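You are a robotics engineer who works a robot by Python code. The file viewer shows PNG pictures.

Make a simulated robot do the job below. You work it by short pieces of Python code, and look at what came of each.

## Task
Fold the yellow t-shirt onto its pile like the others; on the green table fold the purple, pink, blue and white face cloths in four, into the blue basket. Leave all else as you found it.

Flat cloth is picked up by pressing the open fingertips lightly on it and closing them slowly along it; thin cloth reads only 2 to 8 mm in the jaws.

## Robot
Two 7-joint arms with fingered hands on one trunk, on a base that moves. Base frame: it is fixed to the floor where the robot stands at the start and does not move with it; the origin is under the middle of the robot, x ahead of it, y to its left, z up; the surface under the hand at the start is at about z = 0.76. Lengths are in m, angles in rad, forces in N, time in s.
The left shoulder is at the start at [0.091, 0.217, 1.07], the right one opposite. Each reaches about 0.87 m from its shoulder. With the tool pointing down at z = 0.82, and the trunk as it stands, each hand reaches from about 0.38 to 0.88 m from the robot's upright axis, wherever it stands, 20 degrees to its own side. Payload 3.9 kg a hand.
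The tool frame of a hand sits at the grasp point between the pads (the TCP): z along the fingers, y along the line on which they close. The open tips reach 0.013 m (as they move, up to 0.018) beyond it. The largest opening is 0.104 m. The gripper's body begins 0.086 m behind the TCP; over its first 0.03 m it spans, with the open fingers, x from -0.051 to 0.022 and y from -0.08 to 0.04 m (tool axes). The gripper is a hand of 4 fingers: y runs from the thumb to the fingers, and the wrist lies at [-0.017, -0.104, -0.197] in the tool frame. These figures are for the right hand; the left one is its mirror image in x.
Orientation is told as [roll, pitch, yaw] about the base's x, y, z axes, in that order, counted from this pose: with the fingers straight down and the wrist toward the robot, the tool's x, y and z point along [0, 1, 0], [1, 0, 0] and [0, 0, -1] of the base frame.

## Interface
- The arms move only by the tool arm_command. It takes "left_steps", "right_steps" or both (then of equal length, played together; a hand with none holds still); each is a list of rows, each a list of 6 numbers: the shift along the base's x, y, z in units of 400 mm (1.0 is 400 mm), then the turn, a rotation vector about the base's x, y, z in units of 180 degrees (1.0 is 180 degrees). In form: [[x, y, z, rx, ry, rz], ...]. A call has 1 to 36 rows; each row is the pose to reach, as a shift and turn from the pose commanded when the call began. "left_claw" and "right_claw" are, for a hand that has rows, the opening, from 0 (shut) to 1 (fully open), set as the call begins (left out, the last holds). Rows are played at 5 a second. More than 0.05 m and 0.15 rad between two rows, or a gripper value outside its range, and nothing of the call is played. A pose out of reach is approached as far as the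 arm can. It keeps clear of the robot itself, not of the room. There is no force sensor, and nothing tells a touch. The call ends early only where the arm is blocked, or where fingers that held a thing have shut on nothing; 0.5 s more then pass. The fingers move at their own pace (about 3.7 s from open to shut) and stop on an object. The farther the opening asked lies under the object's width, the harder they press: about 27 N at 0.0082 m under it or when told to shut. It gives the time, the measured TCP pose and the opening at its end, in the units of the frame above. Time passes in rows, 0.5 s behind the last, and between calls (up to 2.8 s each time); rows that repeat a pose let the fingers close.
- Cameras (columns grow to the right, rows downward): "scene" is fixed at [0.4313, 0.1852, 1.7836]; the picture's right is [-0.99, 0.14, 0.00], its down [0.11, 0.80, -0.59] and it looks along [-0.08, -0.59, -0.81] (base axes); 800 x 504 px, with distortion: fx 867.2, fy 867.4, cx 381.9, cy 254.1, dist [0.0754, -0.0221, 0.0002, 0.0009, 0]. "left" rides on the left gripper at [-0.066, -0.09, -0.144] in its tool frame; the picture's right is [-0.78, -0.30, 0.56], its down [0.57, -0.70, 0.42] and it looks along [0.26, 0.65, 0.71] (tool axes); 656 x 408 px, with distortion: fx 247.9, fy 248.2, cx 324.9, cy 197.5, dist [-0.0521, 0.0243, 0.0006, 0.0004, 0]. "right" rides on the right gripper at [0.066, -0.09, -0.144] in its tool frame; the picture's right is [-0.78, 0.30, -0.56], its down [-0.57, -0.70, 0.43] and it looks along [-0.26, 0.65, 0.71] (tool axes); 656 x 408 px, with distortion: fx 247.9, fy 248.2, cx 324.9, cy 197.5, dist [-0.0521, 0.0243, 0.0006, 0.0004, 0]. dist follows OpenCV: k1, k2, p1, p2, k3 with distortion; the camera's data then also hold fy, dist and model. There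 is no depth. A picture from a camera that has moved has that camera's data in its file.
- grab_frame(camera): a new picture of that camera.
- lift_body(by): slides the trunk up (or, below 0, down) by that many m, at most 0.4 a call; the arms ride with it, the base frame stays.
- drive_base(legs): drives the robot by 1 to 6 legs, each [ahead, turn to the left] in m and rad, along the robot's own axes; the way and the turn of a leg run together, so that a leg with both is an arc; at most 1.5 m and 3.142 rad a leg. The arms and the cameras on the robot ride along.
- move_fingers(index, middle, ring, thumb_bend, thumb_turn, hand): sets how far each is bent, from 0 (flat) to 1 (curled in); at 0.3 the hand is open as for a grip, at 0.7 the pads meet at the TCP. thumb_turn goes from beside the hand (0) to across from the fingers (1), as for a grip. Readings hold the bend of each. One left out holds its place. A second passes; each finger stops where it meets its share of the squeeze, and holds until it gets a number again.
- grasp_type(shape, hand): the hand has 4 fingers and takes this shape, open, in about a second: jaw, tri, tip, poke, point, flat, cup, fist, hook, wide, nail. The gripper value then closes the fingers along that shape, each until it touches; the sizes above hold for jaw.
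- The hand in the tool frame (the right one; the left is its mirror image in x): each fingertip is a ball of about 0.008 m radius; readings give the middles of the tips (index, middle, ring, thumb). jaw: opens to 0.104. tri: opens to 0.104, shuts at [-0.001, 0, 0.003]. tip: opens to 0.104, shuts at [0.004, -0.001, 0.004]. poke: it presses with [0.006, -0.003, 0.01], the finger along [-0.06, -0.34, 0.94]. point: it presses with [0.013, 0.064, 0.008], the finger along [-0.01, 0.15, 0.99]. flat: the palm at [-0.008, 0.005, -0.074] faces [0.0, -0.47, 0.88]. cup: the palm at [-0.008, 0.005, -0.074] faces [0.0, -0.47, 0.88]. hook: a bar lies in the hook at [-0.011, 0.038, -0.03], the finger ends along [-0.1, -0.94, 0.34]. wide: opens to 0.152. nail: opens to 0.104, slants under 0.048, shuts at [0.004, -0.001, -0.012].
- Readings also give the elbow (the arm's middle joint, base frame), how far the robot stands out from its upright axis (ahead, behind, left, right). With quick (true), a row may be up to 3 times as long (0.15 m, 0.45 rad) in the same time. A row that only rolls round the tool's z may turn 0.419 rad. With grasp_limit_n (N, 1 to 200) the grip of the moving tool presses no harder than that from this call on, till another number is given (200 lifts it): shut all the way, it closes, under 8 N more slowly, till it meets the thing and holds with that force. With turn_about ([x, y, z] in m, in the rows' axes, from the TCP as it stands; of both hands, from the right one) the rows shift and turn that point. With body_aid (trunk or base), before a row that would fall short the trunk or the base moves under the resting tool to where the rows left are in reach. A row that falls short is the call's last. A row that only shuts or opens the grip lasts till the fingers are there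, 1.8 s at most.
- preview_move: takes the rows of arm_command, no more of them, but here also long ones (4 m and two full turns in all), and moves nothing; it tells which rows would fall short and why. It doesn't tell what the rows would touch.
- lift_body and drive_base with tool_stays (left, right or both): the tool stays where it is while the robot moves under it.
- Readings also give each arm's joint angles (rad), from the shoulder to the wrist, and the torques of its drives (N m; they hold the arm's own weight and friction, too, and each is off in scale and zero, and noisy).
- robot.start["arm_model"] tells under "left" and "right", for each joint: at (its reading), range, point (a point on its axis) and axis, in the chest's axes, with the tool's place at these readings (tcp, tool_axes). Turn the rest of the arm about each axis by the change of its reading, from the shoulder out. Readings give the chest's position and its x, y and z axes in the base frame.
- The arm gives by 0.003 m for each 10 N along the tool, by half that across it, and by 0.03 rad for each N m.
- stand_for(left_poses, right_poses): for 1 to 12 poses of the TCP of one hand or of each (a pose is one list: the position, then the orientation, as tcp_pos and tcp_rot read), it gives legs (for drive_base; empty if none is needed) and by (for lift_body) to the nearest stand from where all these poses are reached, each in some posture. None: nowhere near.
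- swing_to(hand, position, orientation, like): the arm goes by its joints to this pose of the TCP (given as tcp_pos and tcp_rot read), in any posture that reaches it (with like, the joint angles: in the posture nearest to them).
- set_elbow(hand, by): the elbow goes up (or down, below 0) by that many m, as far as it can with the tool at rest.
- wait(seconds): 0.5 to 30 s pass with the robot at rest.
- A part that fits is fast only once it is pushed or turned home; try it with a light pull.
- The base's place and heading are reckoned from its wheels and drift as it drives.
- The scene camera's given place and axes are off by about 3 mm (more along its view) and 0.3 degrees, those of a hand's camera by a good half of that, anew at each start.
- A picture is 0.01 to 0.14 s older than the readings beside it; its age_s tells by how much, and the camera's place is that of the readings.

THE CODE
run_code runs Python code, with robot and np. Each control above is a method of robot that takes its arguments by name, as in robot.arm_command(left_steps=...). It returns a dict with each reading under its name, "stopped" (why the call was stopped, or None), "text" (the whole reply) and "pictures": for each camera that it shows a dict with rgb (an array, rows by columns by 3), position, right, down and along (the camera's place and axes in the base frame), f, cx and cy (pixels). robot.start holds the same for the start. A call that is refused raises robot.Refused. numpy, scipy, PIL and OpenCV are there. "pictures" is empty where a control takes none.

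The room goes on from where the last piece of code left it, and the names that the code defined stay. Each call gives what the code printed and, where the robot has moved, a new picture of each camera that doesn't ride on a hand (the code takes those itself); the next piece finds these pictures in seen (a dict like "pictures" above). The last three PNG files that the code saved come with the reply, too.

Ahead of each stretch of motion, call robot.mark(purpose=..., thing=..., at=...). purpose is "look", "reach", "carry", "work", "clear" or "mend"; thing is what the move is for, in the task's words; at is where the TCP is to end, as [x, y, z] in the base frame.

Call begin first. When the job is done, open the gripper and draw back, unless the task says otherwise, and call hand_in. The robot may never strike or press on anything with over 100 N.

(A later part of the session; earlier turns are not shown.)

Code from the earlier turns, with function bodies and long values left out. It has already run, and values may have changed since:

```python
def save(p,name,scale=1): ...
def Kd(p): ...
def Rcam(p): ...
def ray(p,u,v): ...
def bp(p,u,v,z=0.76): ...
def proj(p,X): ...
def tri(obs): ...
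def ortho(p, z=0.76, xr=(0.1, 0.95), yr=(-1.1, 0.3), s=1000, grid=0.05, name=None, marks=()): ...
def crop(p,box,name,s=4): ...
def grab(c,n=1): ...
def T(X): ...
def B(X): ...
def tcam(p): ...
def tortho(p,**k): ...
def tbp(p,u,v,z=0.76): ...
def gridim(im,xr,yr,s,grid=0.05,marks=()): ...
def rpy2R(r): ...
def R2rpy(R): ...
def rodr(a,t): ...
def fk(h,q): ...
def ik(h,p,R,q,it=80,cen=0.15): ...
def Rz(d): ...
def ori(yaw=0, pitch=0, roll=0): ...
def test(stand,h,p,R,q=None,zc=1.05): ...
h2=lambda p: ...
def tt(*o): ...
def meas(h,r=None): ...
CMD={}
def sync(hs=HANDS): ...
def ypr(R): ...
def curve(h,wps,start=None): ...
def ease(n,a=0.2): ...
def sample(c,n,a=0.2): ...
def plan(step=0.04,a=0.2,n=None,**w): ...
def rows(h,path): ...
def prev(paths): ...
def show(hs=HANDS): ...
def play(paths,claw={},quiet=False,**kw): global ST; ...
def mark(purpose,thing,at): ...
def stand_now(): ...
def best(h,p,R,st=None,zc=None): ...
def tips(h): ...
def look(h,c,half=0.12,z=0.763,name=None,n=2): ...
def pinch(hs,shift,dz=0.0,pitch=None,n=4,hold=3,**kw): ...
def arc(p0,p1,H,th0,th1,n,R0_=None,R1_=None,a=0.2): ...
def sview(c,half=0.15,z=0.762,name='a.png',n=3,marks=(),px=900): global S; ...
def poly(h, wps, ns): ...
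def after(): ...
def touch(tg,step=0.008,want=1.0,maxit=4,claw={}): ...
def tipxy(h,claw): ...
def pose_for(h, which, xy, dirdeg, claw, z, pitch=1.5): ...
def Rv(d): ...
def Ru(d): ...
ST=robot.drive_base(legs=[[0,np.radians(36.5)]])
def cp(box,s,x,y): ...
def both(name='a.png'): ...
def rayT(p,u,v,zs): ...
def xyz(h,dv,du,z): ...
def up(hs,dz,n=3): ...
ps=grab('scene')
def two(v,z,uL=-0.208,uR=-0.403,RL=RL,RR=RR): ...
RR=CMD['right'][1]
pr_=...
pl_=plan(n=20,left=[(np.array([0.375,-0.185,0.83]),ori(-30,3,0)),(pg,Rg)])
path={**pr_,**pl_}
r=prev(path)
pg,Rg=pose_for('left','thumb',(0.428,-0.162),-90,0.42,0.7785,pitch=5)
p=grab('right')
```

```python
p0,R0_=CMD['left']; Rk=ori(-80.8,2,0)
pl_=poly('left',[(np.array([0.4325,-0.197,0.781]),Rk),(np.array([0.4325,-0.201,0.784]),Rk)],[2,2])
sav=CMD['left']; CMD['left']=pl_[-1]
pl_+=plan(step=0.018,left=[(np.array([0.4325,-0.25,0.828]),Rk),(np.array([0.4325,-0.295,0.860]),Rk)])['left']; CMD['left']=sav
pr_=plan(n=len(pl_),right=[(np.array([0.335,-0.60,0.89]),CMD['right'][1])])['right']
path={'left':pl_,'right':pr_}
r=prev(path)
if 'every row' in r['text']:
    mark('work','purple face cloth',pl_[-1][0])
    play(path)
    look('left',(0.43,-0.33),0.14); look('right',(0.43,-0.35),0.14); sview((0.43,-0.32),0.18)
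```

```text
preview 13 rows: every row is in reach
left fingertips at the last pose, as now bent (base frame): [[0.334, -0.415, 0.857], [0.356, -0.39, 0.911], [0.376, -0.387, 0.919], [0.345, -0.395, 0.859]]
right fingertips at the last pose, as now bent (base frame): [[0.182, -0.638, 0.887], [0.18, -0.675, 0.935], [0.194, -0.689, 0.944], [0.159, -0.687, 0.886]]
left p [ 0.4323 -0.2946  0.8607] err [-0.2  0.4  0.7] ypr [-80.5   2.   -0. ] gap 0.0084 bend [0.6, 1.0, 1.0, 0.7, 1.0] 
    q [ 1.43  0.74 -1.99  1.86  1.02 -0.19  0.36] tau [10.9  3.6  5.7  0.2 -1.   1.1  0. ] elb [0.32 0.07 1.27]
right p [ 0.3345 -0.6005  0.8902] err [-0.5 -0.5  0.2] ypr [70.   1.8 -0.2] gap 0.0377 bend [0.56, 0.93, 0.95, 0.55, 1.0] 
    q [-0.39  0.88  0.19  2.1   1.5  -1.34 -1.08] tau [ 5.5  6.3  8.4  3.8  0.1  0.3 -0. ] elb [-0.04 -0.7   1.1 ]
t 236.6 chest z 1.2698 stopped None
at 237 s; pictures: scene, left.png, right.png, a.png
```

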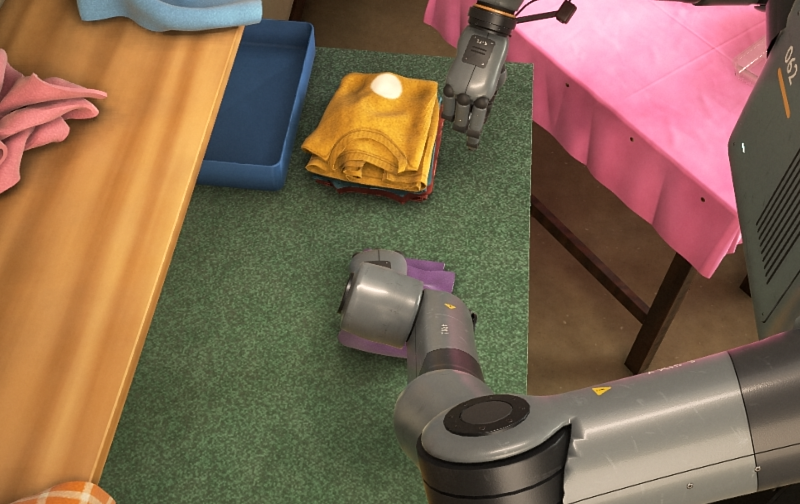

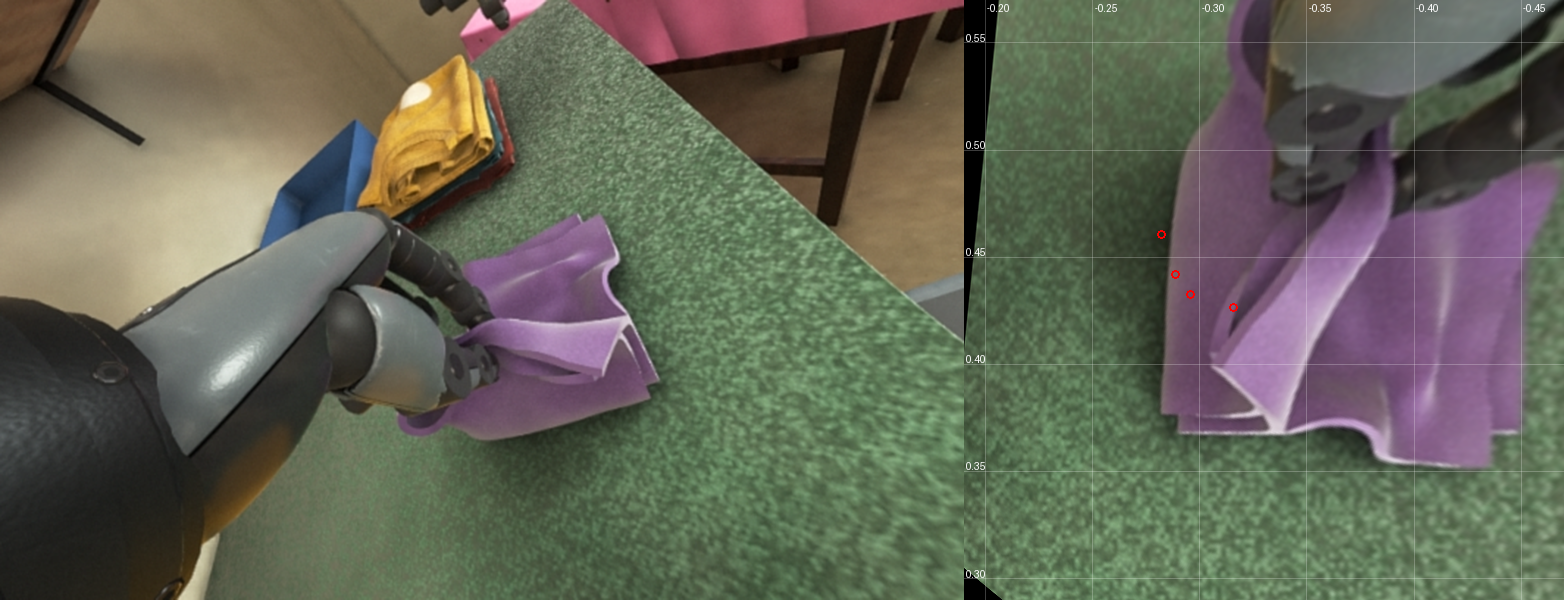

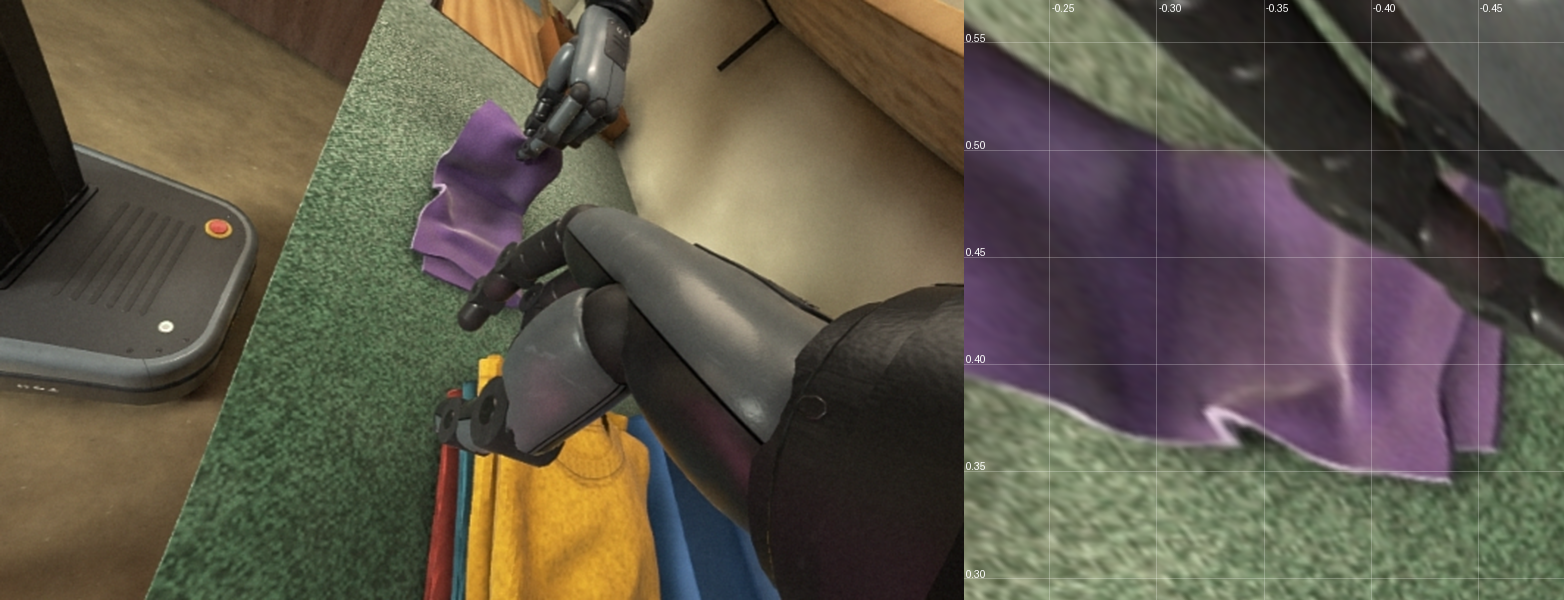

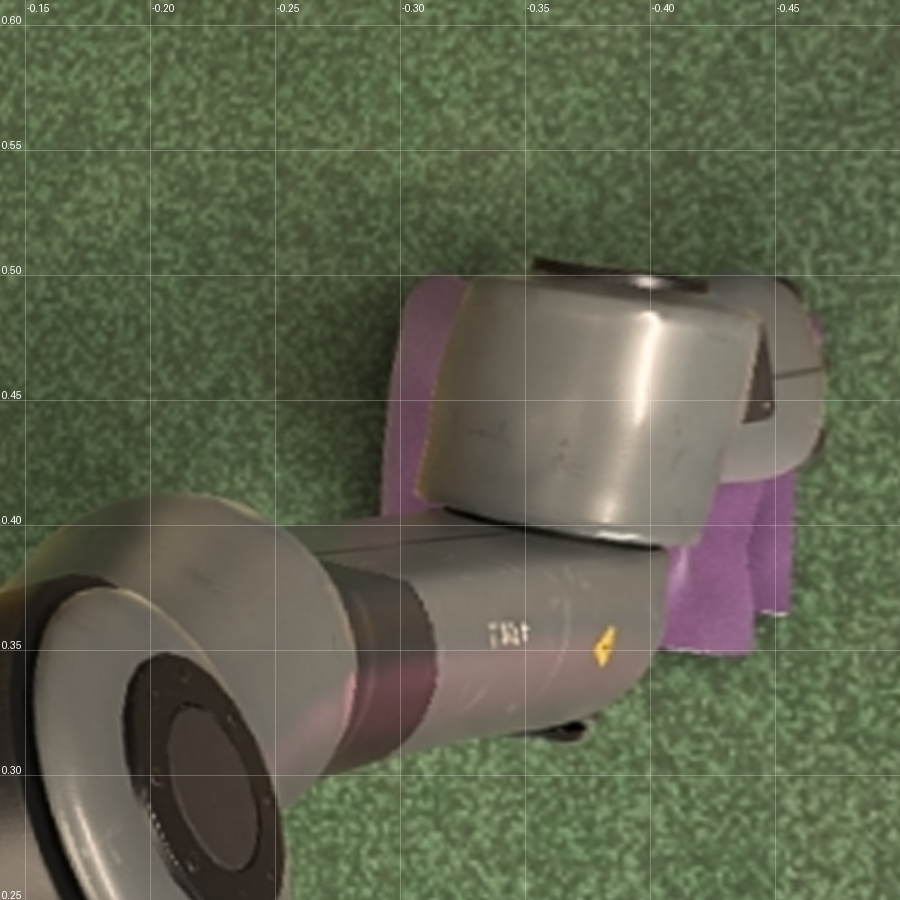

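```python
Rk=ori(-80.8,0,0)
path=plan(step=0.018,left=[(np.array([0.431,-0.35,0.84]),Rk),(np.array([0.428,-0.402,0.797]),Rk)])
mark('work','purple face cloth',path['left'][-1][0])
play(path)
look('left',(0.43,-0.39),0.1); look('right',(0.43,-0.39),0.12)
```

```text
left p [ 0.4278 -0.4021  0.7974] err [-0.2 -0.1  0.4] ypr [-80.9   0.1  -0.1] gap 0.0082 bend [0.6, 1.0, 1.0, 0.7, 1.0] 
    q [ 1.32  0.33 -1.94  1.48  1.05 -0.25  0.39] tau [11.7  2.   5.6 -0.1 -0.8  1.1 -0. ] elb [ 0.33 -0.03  1.2 ]
t 238.9 chest z 1.2699 stopped None
at 239 s; pictures: scene, left.png, right.png
```

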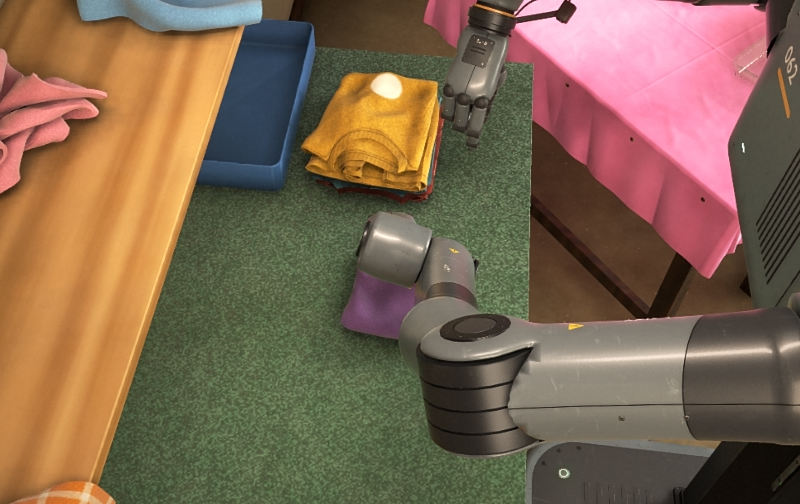

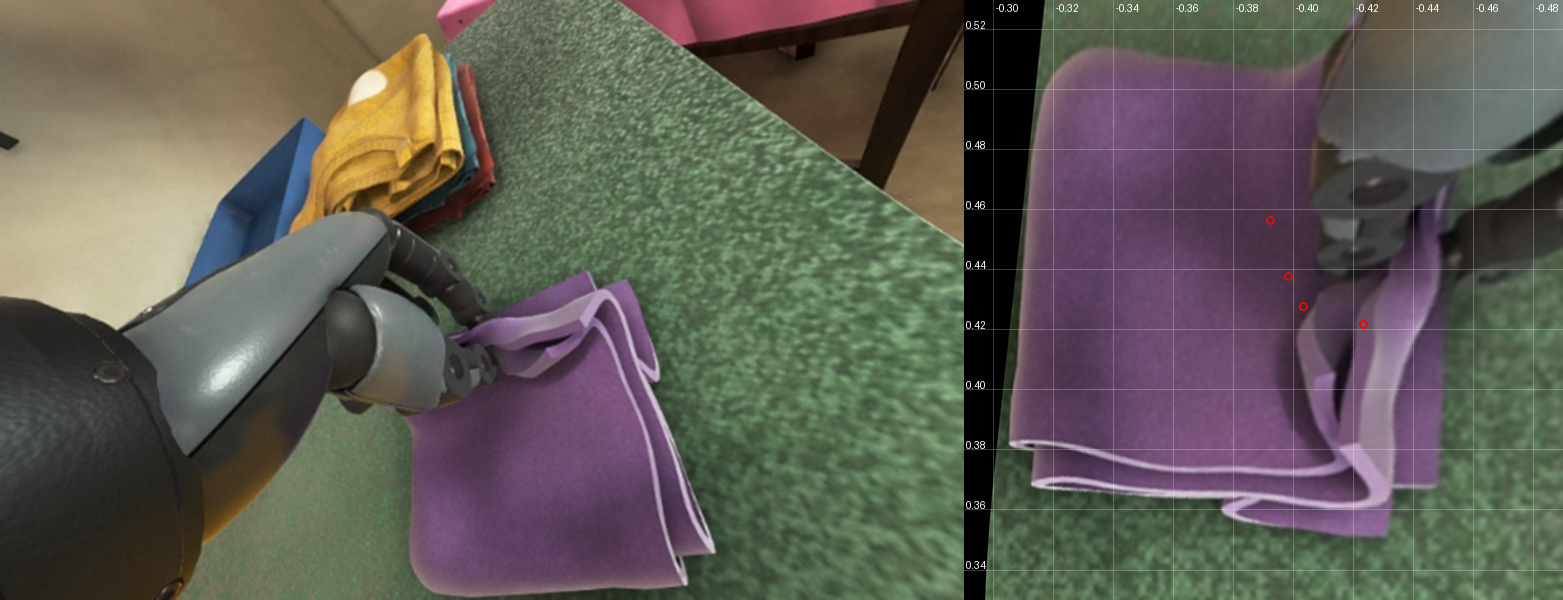

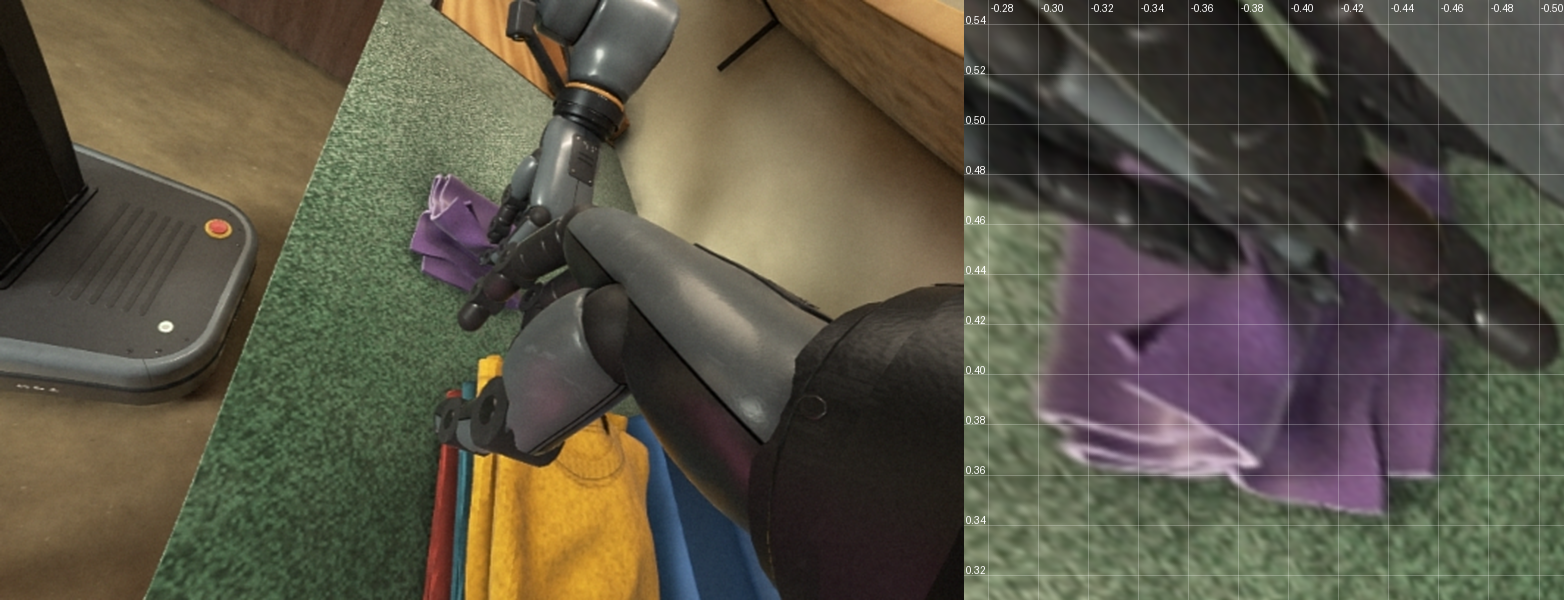

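```python
p0,Rk=CMD['left']
pl_=poly('left',[(np.array([0.428,-0.422,0.796]),Rk),(np.array([0.428,-0.472,0.795]),Rk),(np.array([0.428,-0.482,0.815]),Rk)],[3,4,2])
sav=CMD['left']; CMD['left']=pl_[-1]
pl_+=plan(step=0.04,left=[(np.array([0.425,-0.44,0.87]),ori(-76,0,0)),(np.array([0.41,-0.30,0.93]),ori(-60,0,0)),(np.array([0.40,-0.10,0.98]),ori(-35,5,0))])['left']; CMD['left']=sav
path={'left':pl_}
r=prev(path)
if 'every row' in r['text']:
    mark('clear','purple face cloth',pl_[-1][0])
    play(path,claw={'left':0.3})
    look('left',(0.43,-0.36),0.14); look('right',(0.43,-0.39),0.12); sview((0.43,-0.38),0.12)
print(ST['text'])
```

```text
preview 22 rows: every row is in reach
left fingertips at the last pose, as now bent (base frame): [[0.368, -0.218, 0.978], [0.366, -0.184, 1.038], [0.378, -0.169, 1.045], [0.363, -0.198, 0.978]]
left p [ 0.3993 -0.0992  0.9803] err [-0.7  0.8  0.3] ypr [-34.9   5.1   0. ] gap 0.0312 bend [0.58, 0.93, 0.95, 0.57, 1.0] 
    q [ 1.03  1.64 -1.65  2.5   0.3  -0.54  1.19] tau [ 6.4  3.7  4.8  1.5 -1.1  0.5  0.1] elb [0.13 0.25 1.31]
t 243.8 chest z 1.2709 stopped None
clock: 243.8
left_tcp_pos: [0.3619, -0.1957, 0.9803]
left_tcp_rot: [0.0, -0.089, -0.862]
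left_finger_gap: 0.0312
left_shape: tip
left_bend: [0.58, 0.93, 0.95, 0.57, 1.0]
left_fingertips: [[-0.0098, 0.0228, 0.0034], [0.0106, -0.0029, -0.0458], [0.0303, -0.0072, -0.0535], [0.0003, -0.0234, 0.0041]]
left_joint angles: [1.03, 1.644, -1.653, 2.498, 0.302, -0.538, 1.189]
left_joint torques: [6.44, 3.69, 4.75, 1.52, -1.14, 0.49, 0.06]
left_elbow: [0.1889, 0.2059, 1.3129]
right_tcp_pos: [0.1743, -0.6647, 0.8903]
right_tcp_rot: [-0.004, -0.031, 0.969]
right_finger_gap: 0.0377
right_shape: tip
right_bend: [0.56, 0.93, 0.95, 0.55, 1.0]
right_fingertips: [[0.0091, 0.0259, 0.0039], [-0.011, -0.0041, -0.0449], [-0.0297, -0.0061, -0.054], [-0.0005, -0.0277, 0.0028]]
right_joint angles: [-0.384, 0.88, 0.188, 2.103, 1.501, -1.335, -1.08]
right_joint torques: [4.6, 6.23, 8.19, 4.13, -0.05, 0.46, -0.06]
right_elbow: [-0.2128, -0.666, 1.0989]
left joints allow a turn about the tool's z of: [0.349, -0.175]
trunk travel left (down, up): [-0.723, 0.217]
robot x, y, heading: [-0.096, -0.235, -0.257]
stands out: [0.48, 0.24, 0.57, 0.52]
chest position: [-0.0994, -0.2332, 1.2709]
chest axes: [[0.967, -0.2546, 0.0001], [0.2546, 0.967, 0.0], [-0.0001, 0.0001, 1.0]]
at 244 s; pictures: scene, left.png, right.png, a.png
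```

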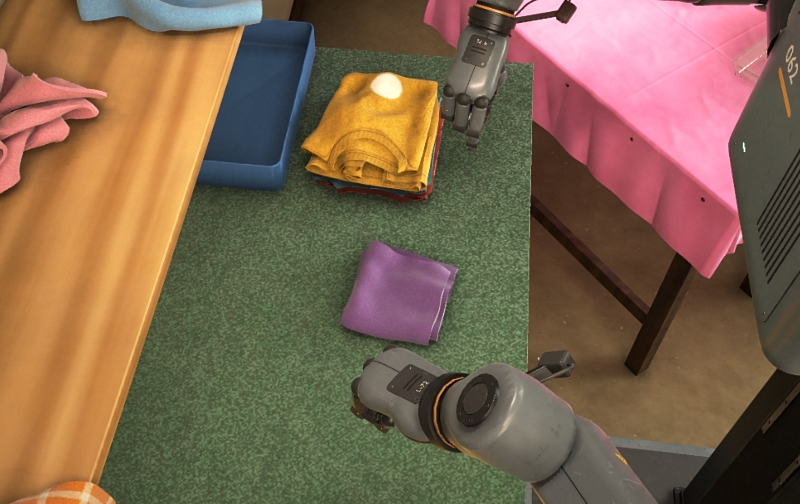

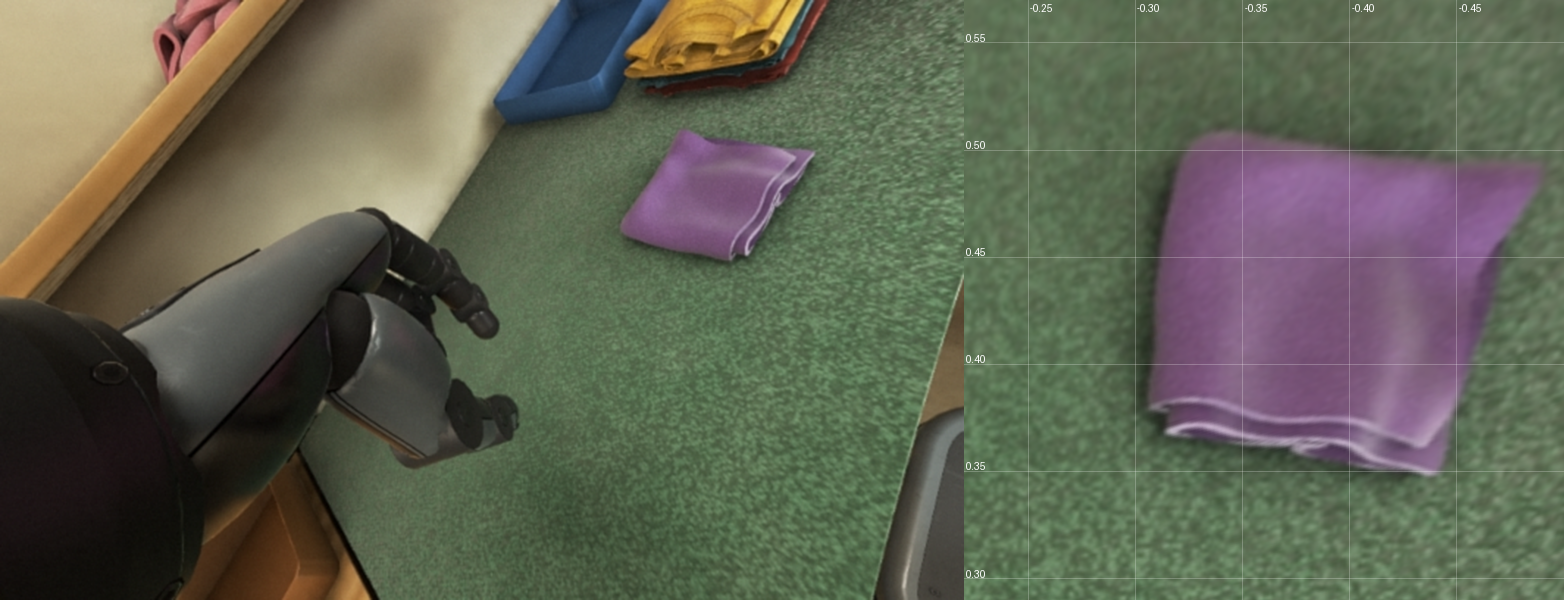

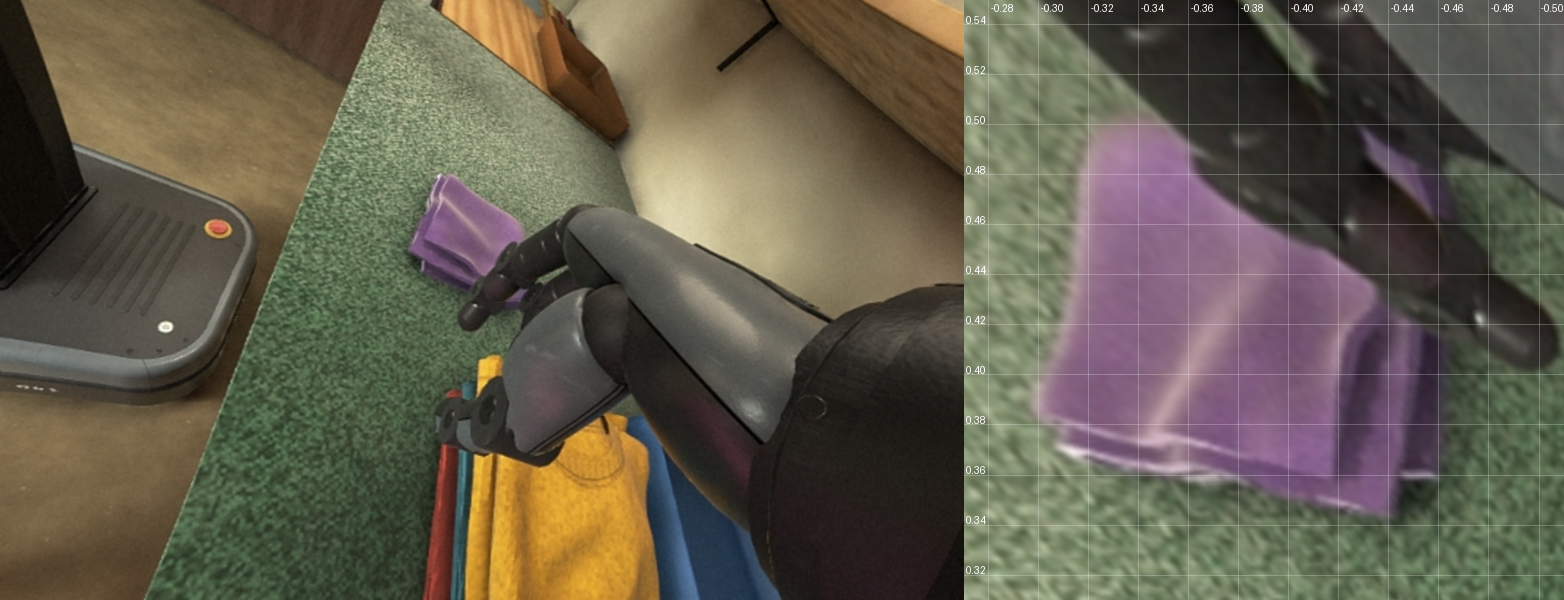

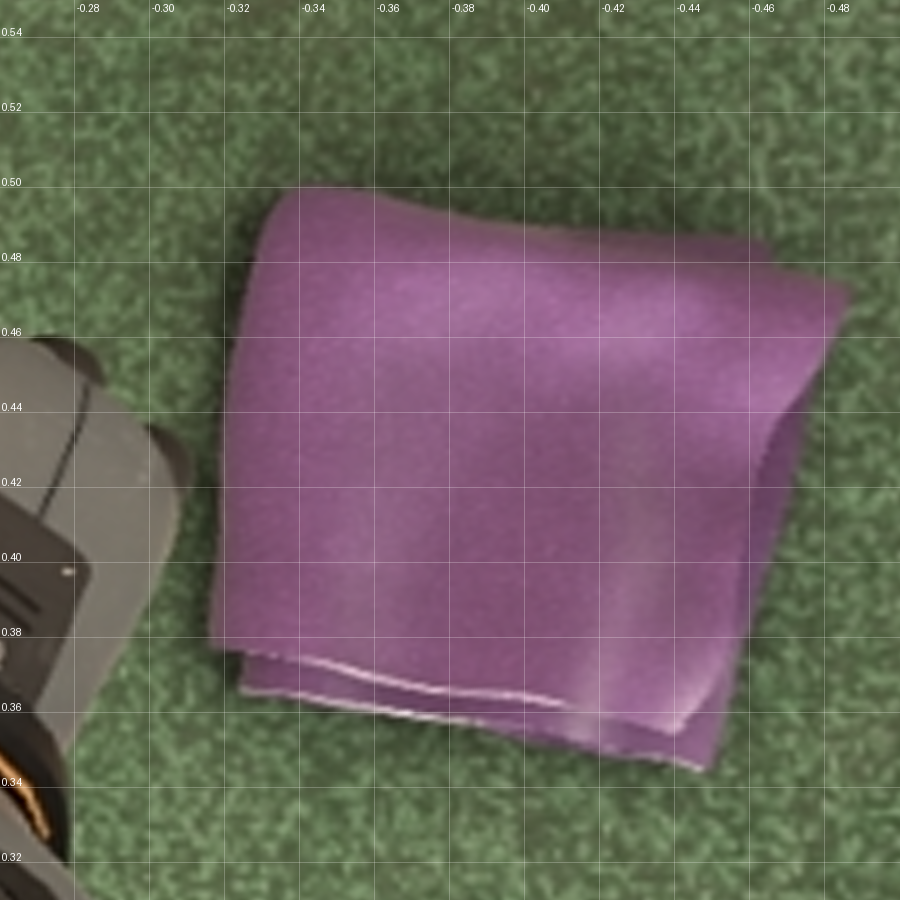

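```python
poses={'far':((0.78,-0.80,0.89),ori(-10,45)),'far2':((0.78,-0.80,0.89),ori(-10,35)),'end':((0.70,-0.80,0.805),ori(-10,22)),'pick':((0.43,-0.335,0.775),ori(74,-3)),
'white':((0.78,-0.72,1.17),ori(-15,20)),'white0':((0.77,-0.72,1.167),ori(-15,2)),'white2':((0.83,-0.66,1.17),ori(-15,35)),'blue':((0.777,-0.543,1.21),ori(0,30)),'pink':((0.73,-0.36,1.17),ori(10,5)),'hang':((0.42,-0.40,1.09),ori(0,0))}
for zc in (1.27,1.17,1.12,1.05):
    print(zc,{k:float(best('right',np.array(p),R,zc=zc)[0]) for k,(p,R) in poses.items()})
print(tbp(ps,750,66,0.78),tbp(ps,735,70,0.765))
sv=grab('scene',3); crop(sv,(0,0,330,220),'a.png',4)
```

```text
1.27 {'far': -0.54, 'far2': -0.51, 'end': -0.08, 'pick': 0.73, 'white': 0.91, 'white0': 0.17, 'white2': 0.85, 'blue': 1.15, 'pink': 0.9, 'hang': -1.32}
1.17 {'far': 0.35, 'far2': 0.32, 'end': 0.8, 'pick': 0.48, 'white': 0.79, 'white0': -0.17, 'white2': 0.84, 'blue': 1.1, 'pink': 0.81, 'hang': -1.17}
1.12 {'far': 0.68, 'far2': 0.63, 'end': 0.97, 'pick': 0.38, 'white': 0.62, 'white0': -0.55, 'white2': 0.77, 'blue': 1.06, 'pink': 0.75, 'hang': -0.4}
1.05 {'far': 0.84, 'far2': 0.79, 'end': 1.12, 'pick': 0.29, 'white': 0.17, 'white0': -1.05, 'white2': 0.53, 'blue': 0.99, 'pink': 0.66, 'hang': 0.26}
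[-0.1154 -0.9062  0.78  ] [-0.0967 -0.9116  0.765 ]
at 244 s; pictures: a.png
```

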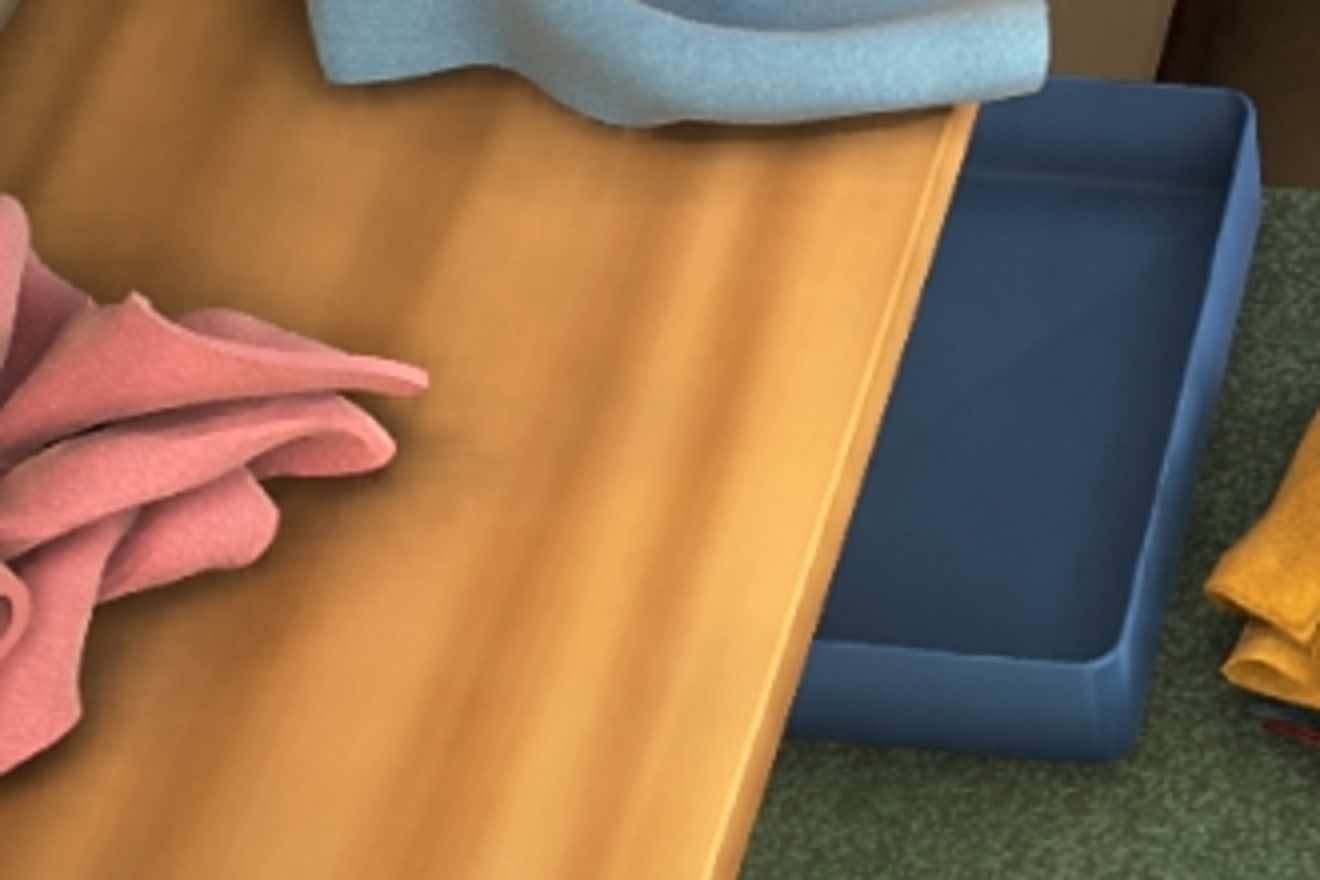

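```python
pg,Rg=pose_for('right','index',(0.436,-0.303),84,0.46,0.928,pitch=-5)
print(pg,ypr(Rg))
path=plan(step=0.04,right=[(pg,Rg)])
r=prev(path)
if 'every row' in r['text']:
    mark('reach','purple face cloth',pg-[0,0,0.12])
    play(path,claw={'right':0.46})
    ST=robot.lift_body(by=-0.12); after()
    look('right',(0.43,-0.35),0.1); look('left',(0.43,-0.35),0.1)
```

```text
[ 0.4375 -0.3349  0.928 ] [75.4033 -5.     -0.    ]
preview 9 rows: every row is in reach
right fingertips at the last pose, as now bent (base frame): [[0.344, -0.406, 0.922], [0.349, -0.438, 0.973], [0.365, -0.45, 0.983], [0.326, -0.458, 0.928]]
right p [ 0.4373 -0.3346  0.9279] err [-0.2  0.3 -0.1] ypr [75.4 -5.  -0.2] gap 0.0461 bend [0.52, 0.93, 0.95, 0.54, 1.0] 
    q [ 0.34  0.63 -0.56  2.07  1.   -1.4  -0.43] tau [12.   2.1  7.7  5.  -0.3  0.8 -0.1] elb [ 0.15 -0.63  1.05]
t 246.1 chest z 1.2706 stopped None
stand [-0.038  -0.2505 -0.3006] 1.1508
left p [ 0.3996 -0.1001  0.8614] err [0. 0. 0.] ypr [-34.9   5.1   0. ] gap 0.0312 bend [0.58, 0.93, 0.95, 0.57, 1.0] 
    q [ 1.07  1.64 -1.69  2.5   0.3  -0.53  1.2 ] tau [ 6.1  3.4  5.1  1.1 -1.3  0.5  0.1] elb [0.13 0.24 1.2 ]
right p [ 0.4371 -0.3345  0.8087] err [0. 0. 0.] ypr [75.4 -4.9 -0.3] gap 0.0461 bend [0.52, 0.93, 0.95, 0.54, 1.0] 
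    q [ 0.34  0.62 -0.55  2.07  1.   -1.41 -0.43] tau [12.   2.1  7.   5.1 -0.4  0.8 -0.1] elb [ 0.15 -0.62  0.93]
t 248.2 chest z 1.1508 stopped None
at 248 s; pictures: scene, right.png, left.png
```

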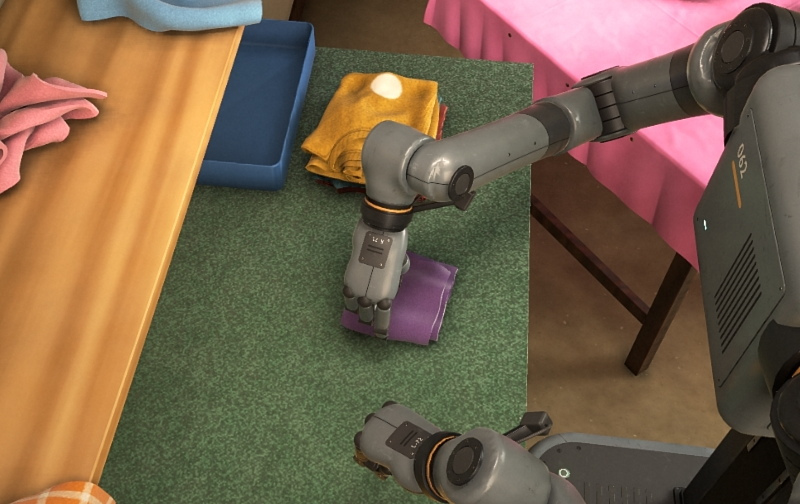

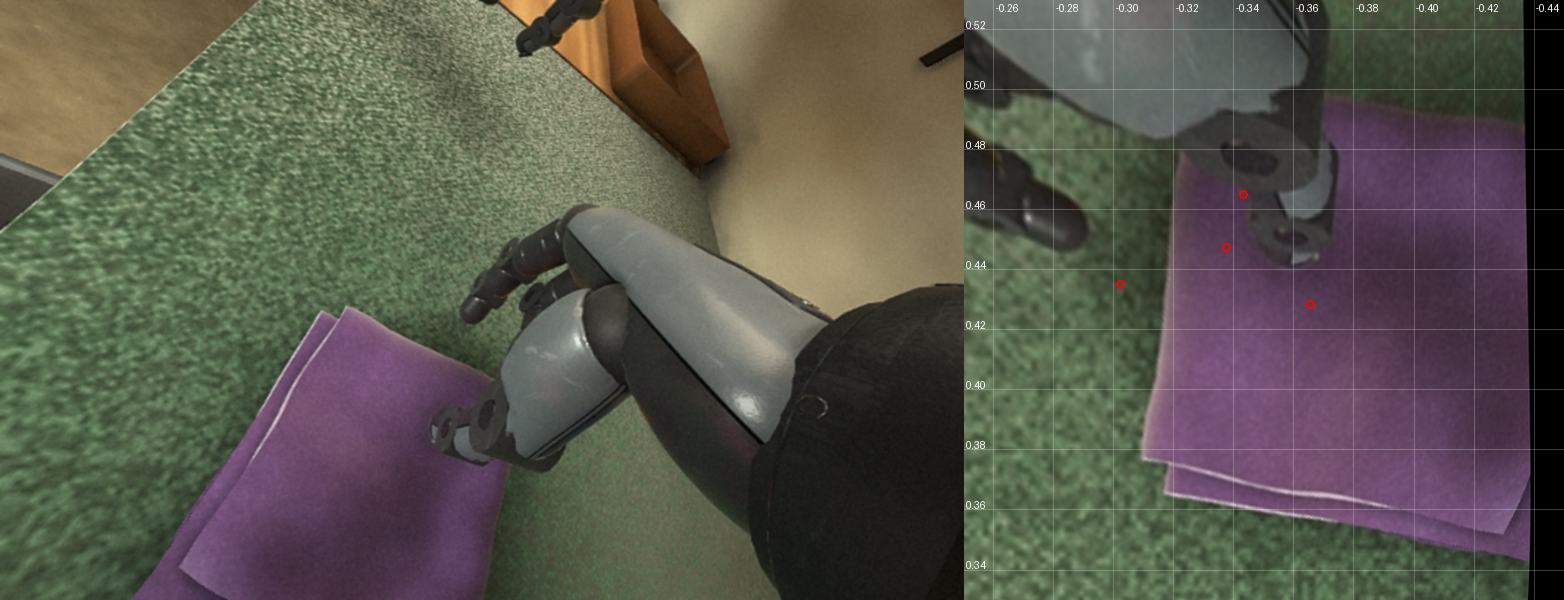

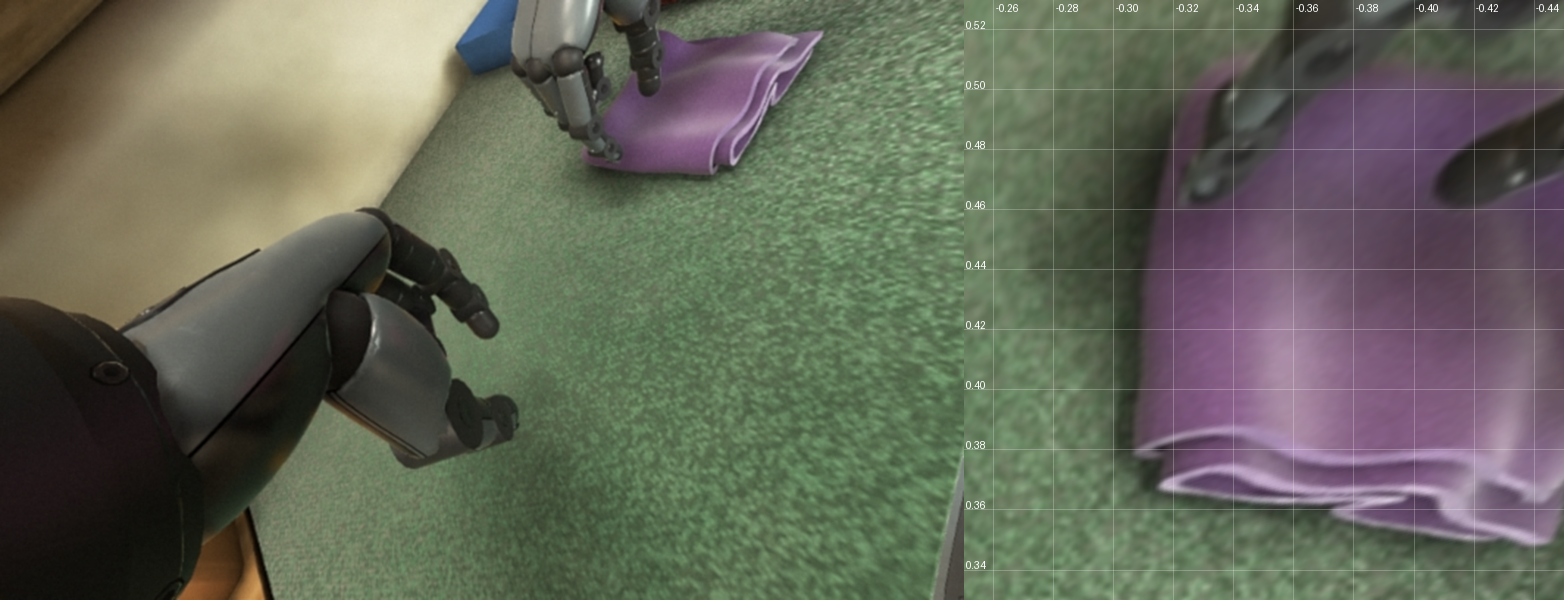

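```python
pg,Rg=pose_for('right','index',(0.437,-0.3075),86,0.41,0.7765,pitch=-6)
mark('reach','purple face cloth',pg)
touch({'right':(pg,Rg)},want=1.0,claw={'right':0.41})
pinch(['right'],-0.012,dz=0.0,pitch=-5,n=5,hold=3,grasp_limit_n=10)
look('right',(0.43,-0.35),0.1,n=1); p=grab('left'); crop(p,(330,0,590,140),'left.png',5)
```

```text
z {'right': (np.float64(0.7765), np.float64(0.1))}
  z {'right': (np.float64(0.774), np.float64(1.4))}
right p [ 0.4395 -0.3369  0.7754] err [-0.4 -0.2  1.4] ypr [76.7 -6.2  0. ] gap 0.042 bend [0.54, 0.93, 0.95, 0.54, 1.0] 
    q [ 0.33  0.61 -0.59  1.99  0.98 -1.36 -0.49] tau [11.2  2.   6.2  3.5 -0.5  0.3 -0.2] elb [ 0.15 -0.62  0.93]
t 250.1 chest z 1.1508 stopped None
right p [ 0.4366 -0.3483  0.7766] err [-0.4  0.1  2.6] ypr [76.7 -5.3  0.3] gap 0.0125 bend [0.7, 0.98, 1.0, 0.64, 1.0] 
    q [ 0.31  0.64 -0.56  2.01  1.01 -1.35 -0.52] tau [10.7  2.2  5.8  3.1 -0.4  0.8 -0.2] elb [ 0.14 -0.63  0.93]
t 252.2 chest z 1.1509 stopped None
at 252 s; pictures: scene, right.png, left.png
```

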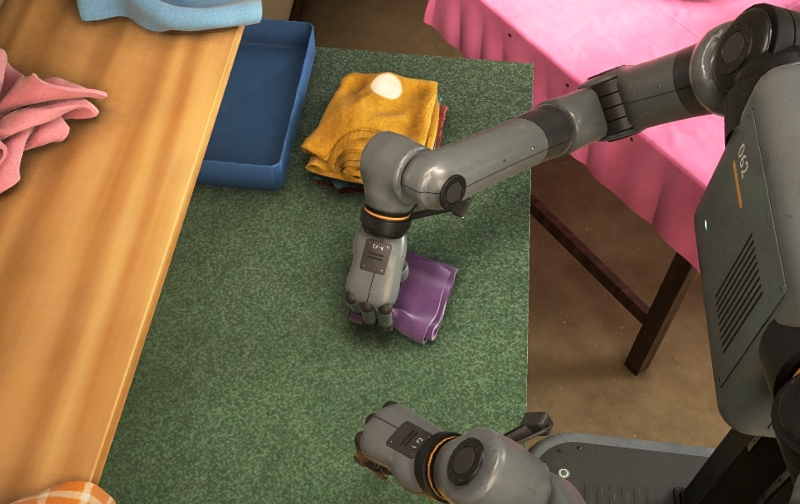

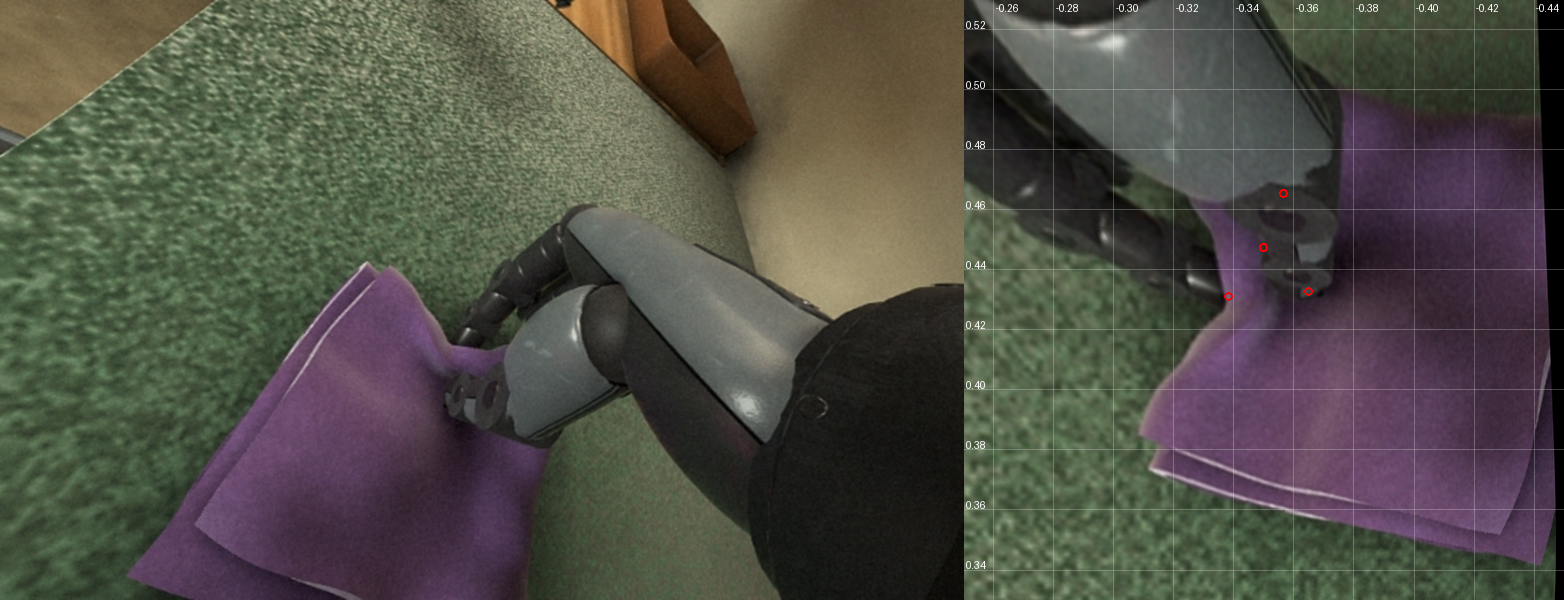

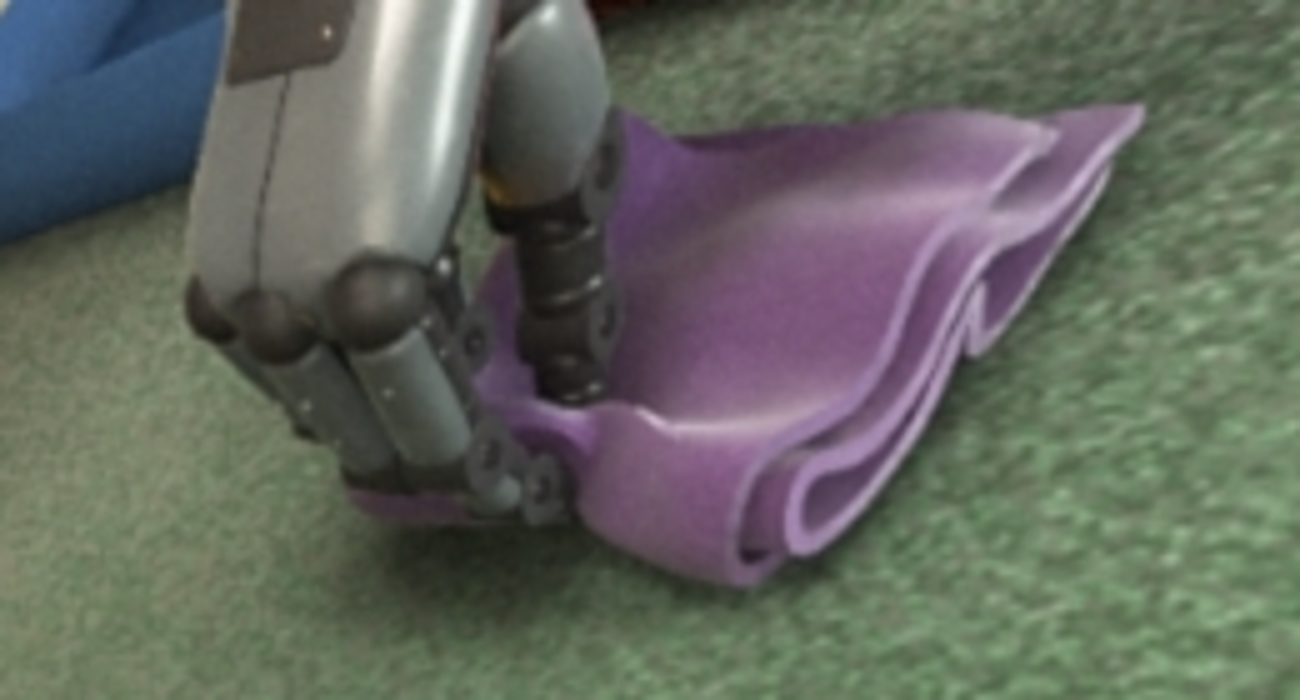

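```python
p0,R0_=CMD['right']
pr_=poly('right',[(p0+[0,0,0.008],R0_)],[2])
sav=CMD['right']; CMD['right']=pr_[-1]
pr_+=plan(step=0.025,right=[(np.array([0.436,-0.385,0.85]),ori(74,-2)),(np.array([0.46,-0.41,0.915]),ori(55,6)),(np.array([0.53,-0.44,0.945]),ori(22,22))])['right']; CMD['right']=sav
path={'right':pr_}
r=prev(path)
if 'every row' in r['text']:
    mark('carry','purple face cloth',pr_[-1][0])
    play(path)
    both()
```

```text
preview 22 rows: every row is in reach
right fingertips at the last pose, as now bent (base frame): [[0.412, -0.549, 0.945], [0.381, -0.573, 0.992], [0.378, -0.592, 0.998], [0.39, -0.56, 0.936]]
right p [ 0.5307 -0.4398  0.9443] err [ 0.7  0.2 -0.7] ypr [22.1 22.   0.3] gap 0.011 bend [0.7, 1.0, 1.0, 0.66, 1.0] 
    q [ 0.12  0.56 -0.18  2.26  0.5  -1.14  0.21] tau [10.4  2.7  5.9  5.3 -0.6  1.4 -0. ] elb [ 0.1  -0.62  0.91]
t 256.9 chest z 1.1511 stopped None
at 258 s; pictures: scene, a.png
```

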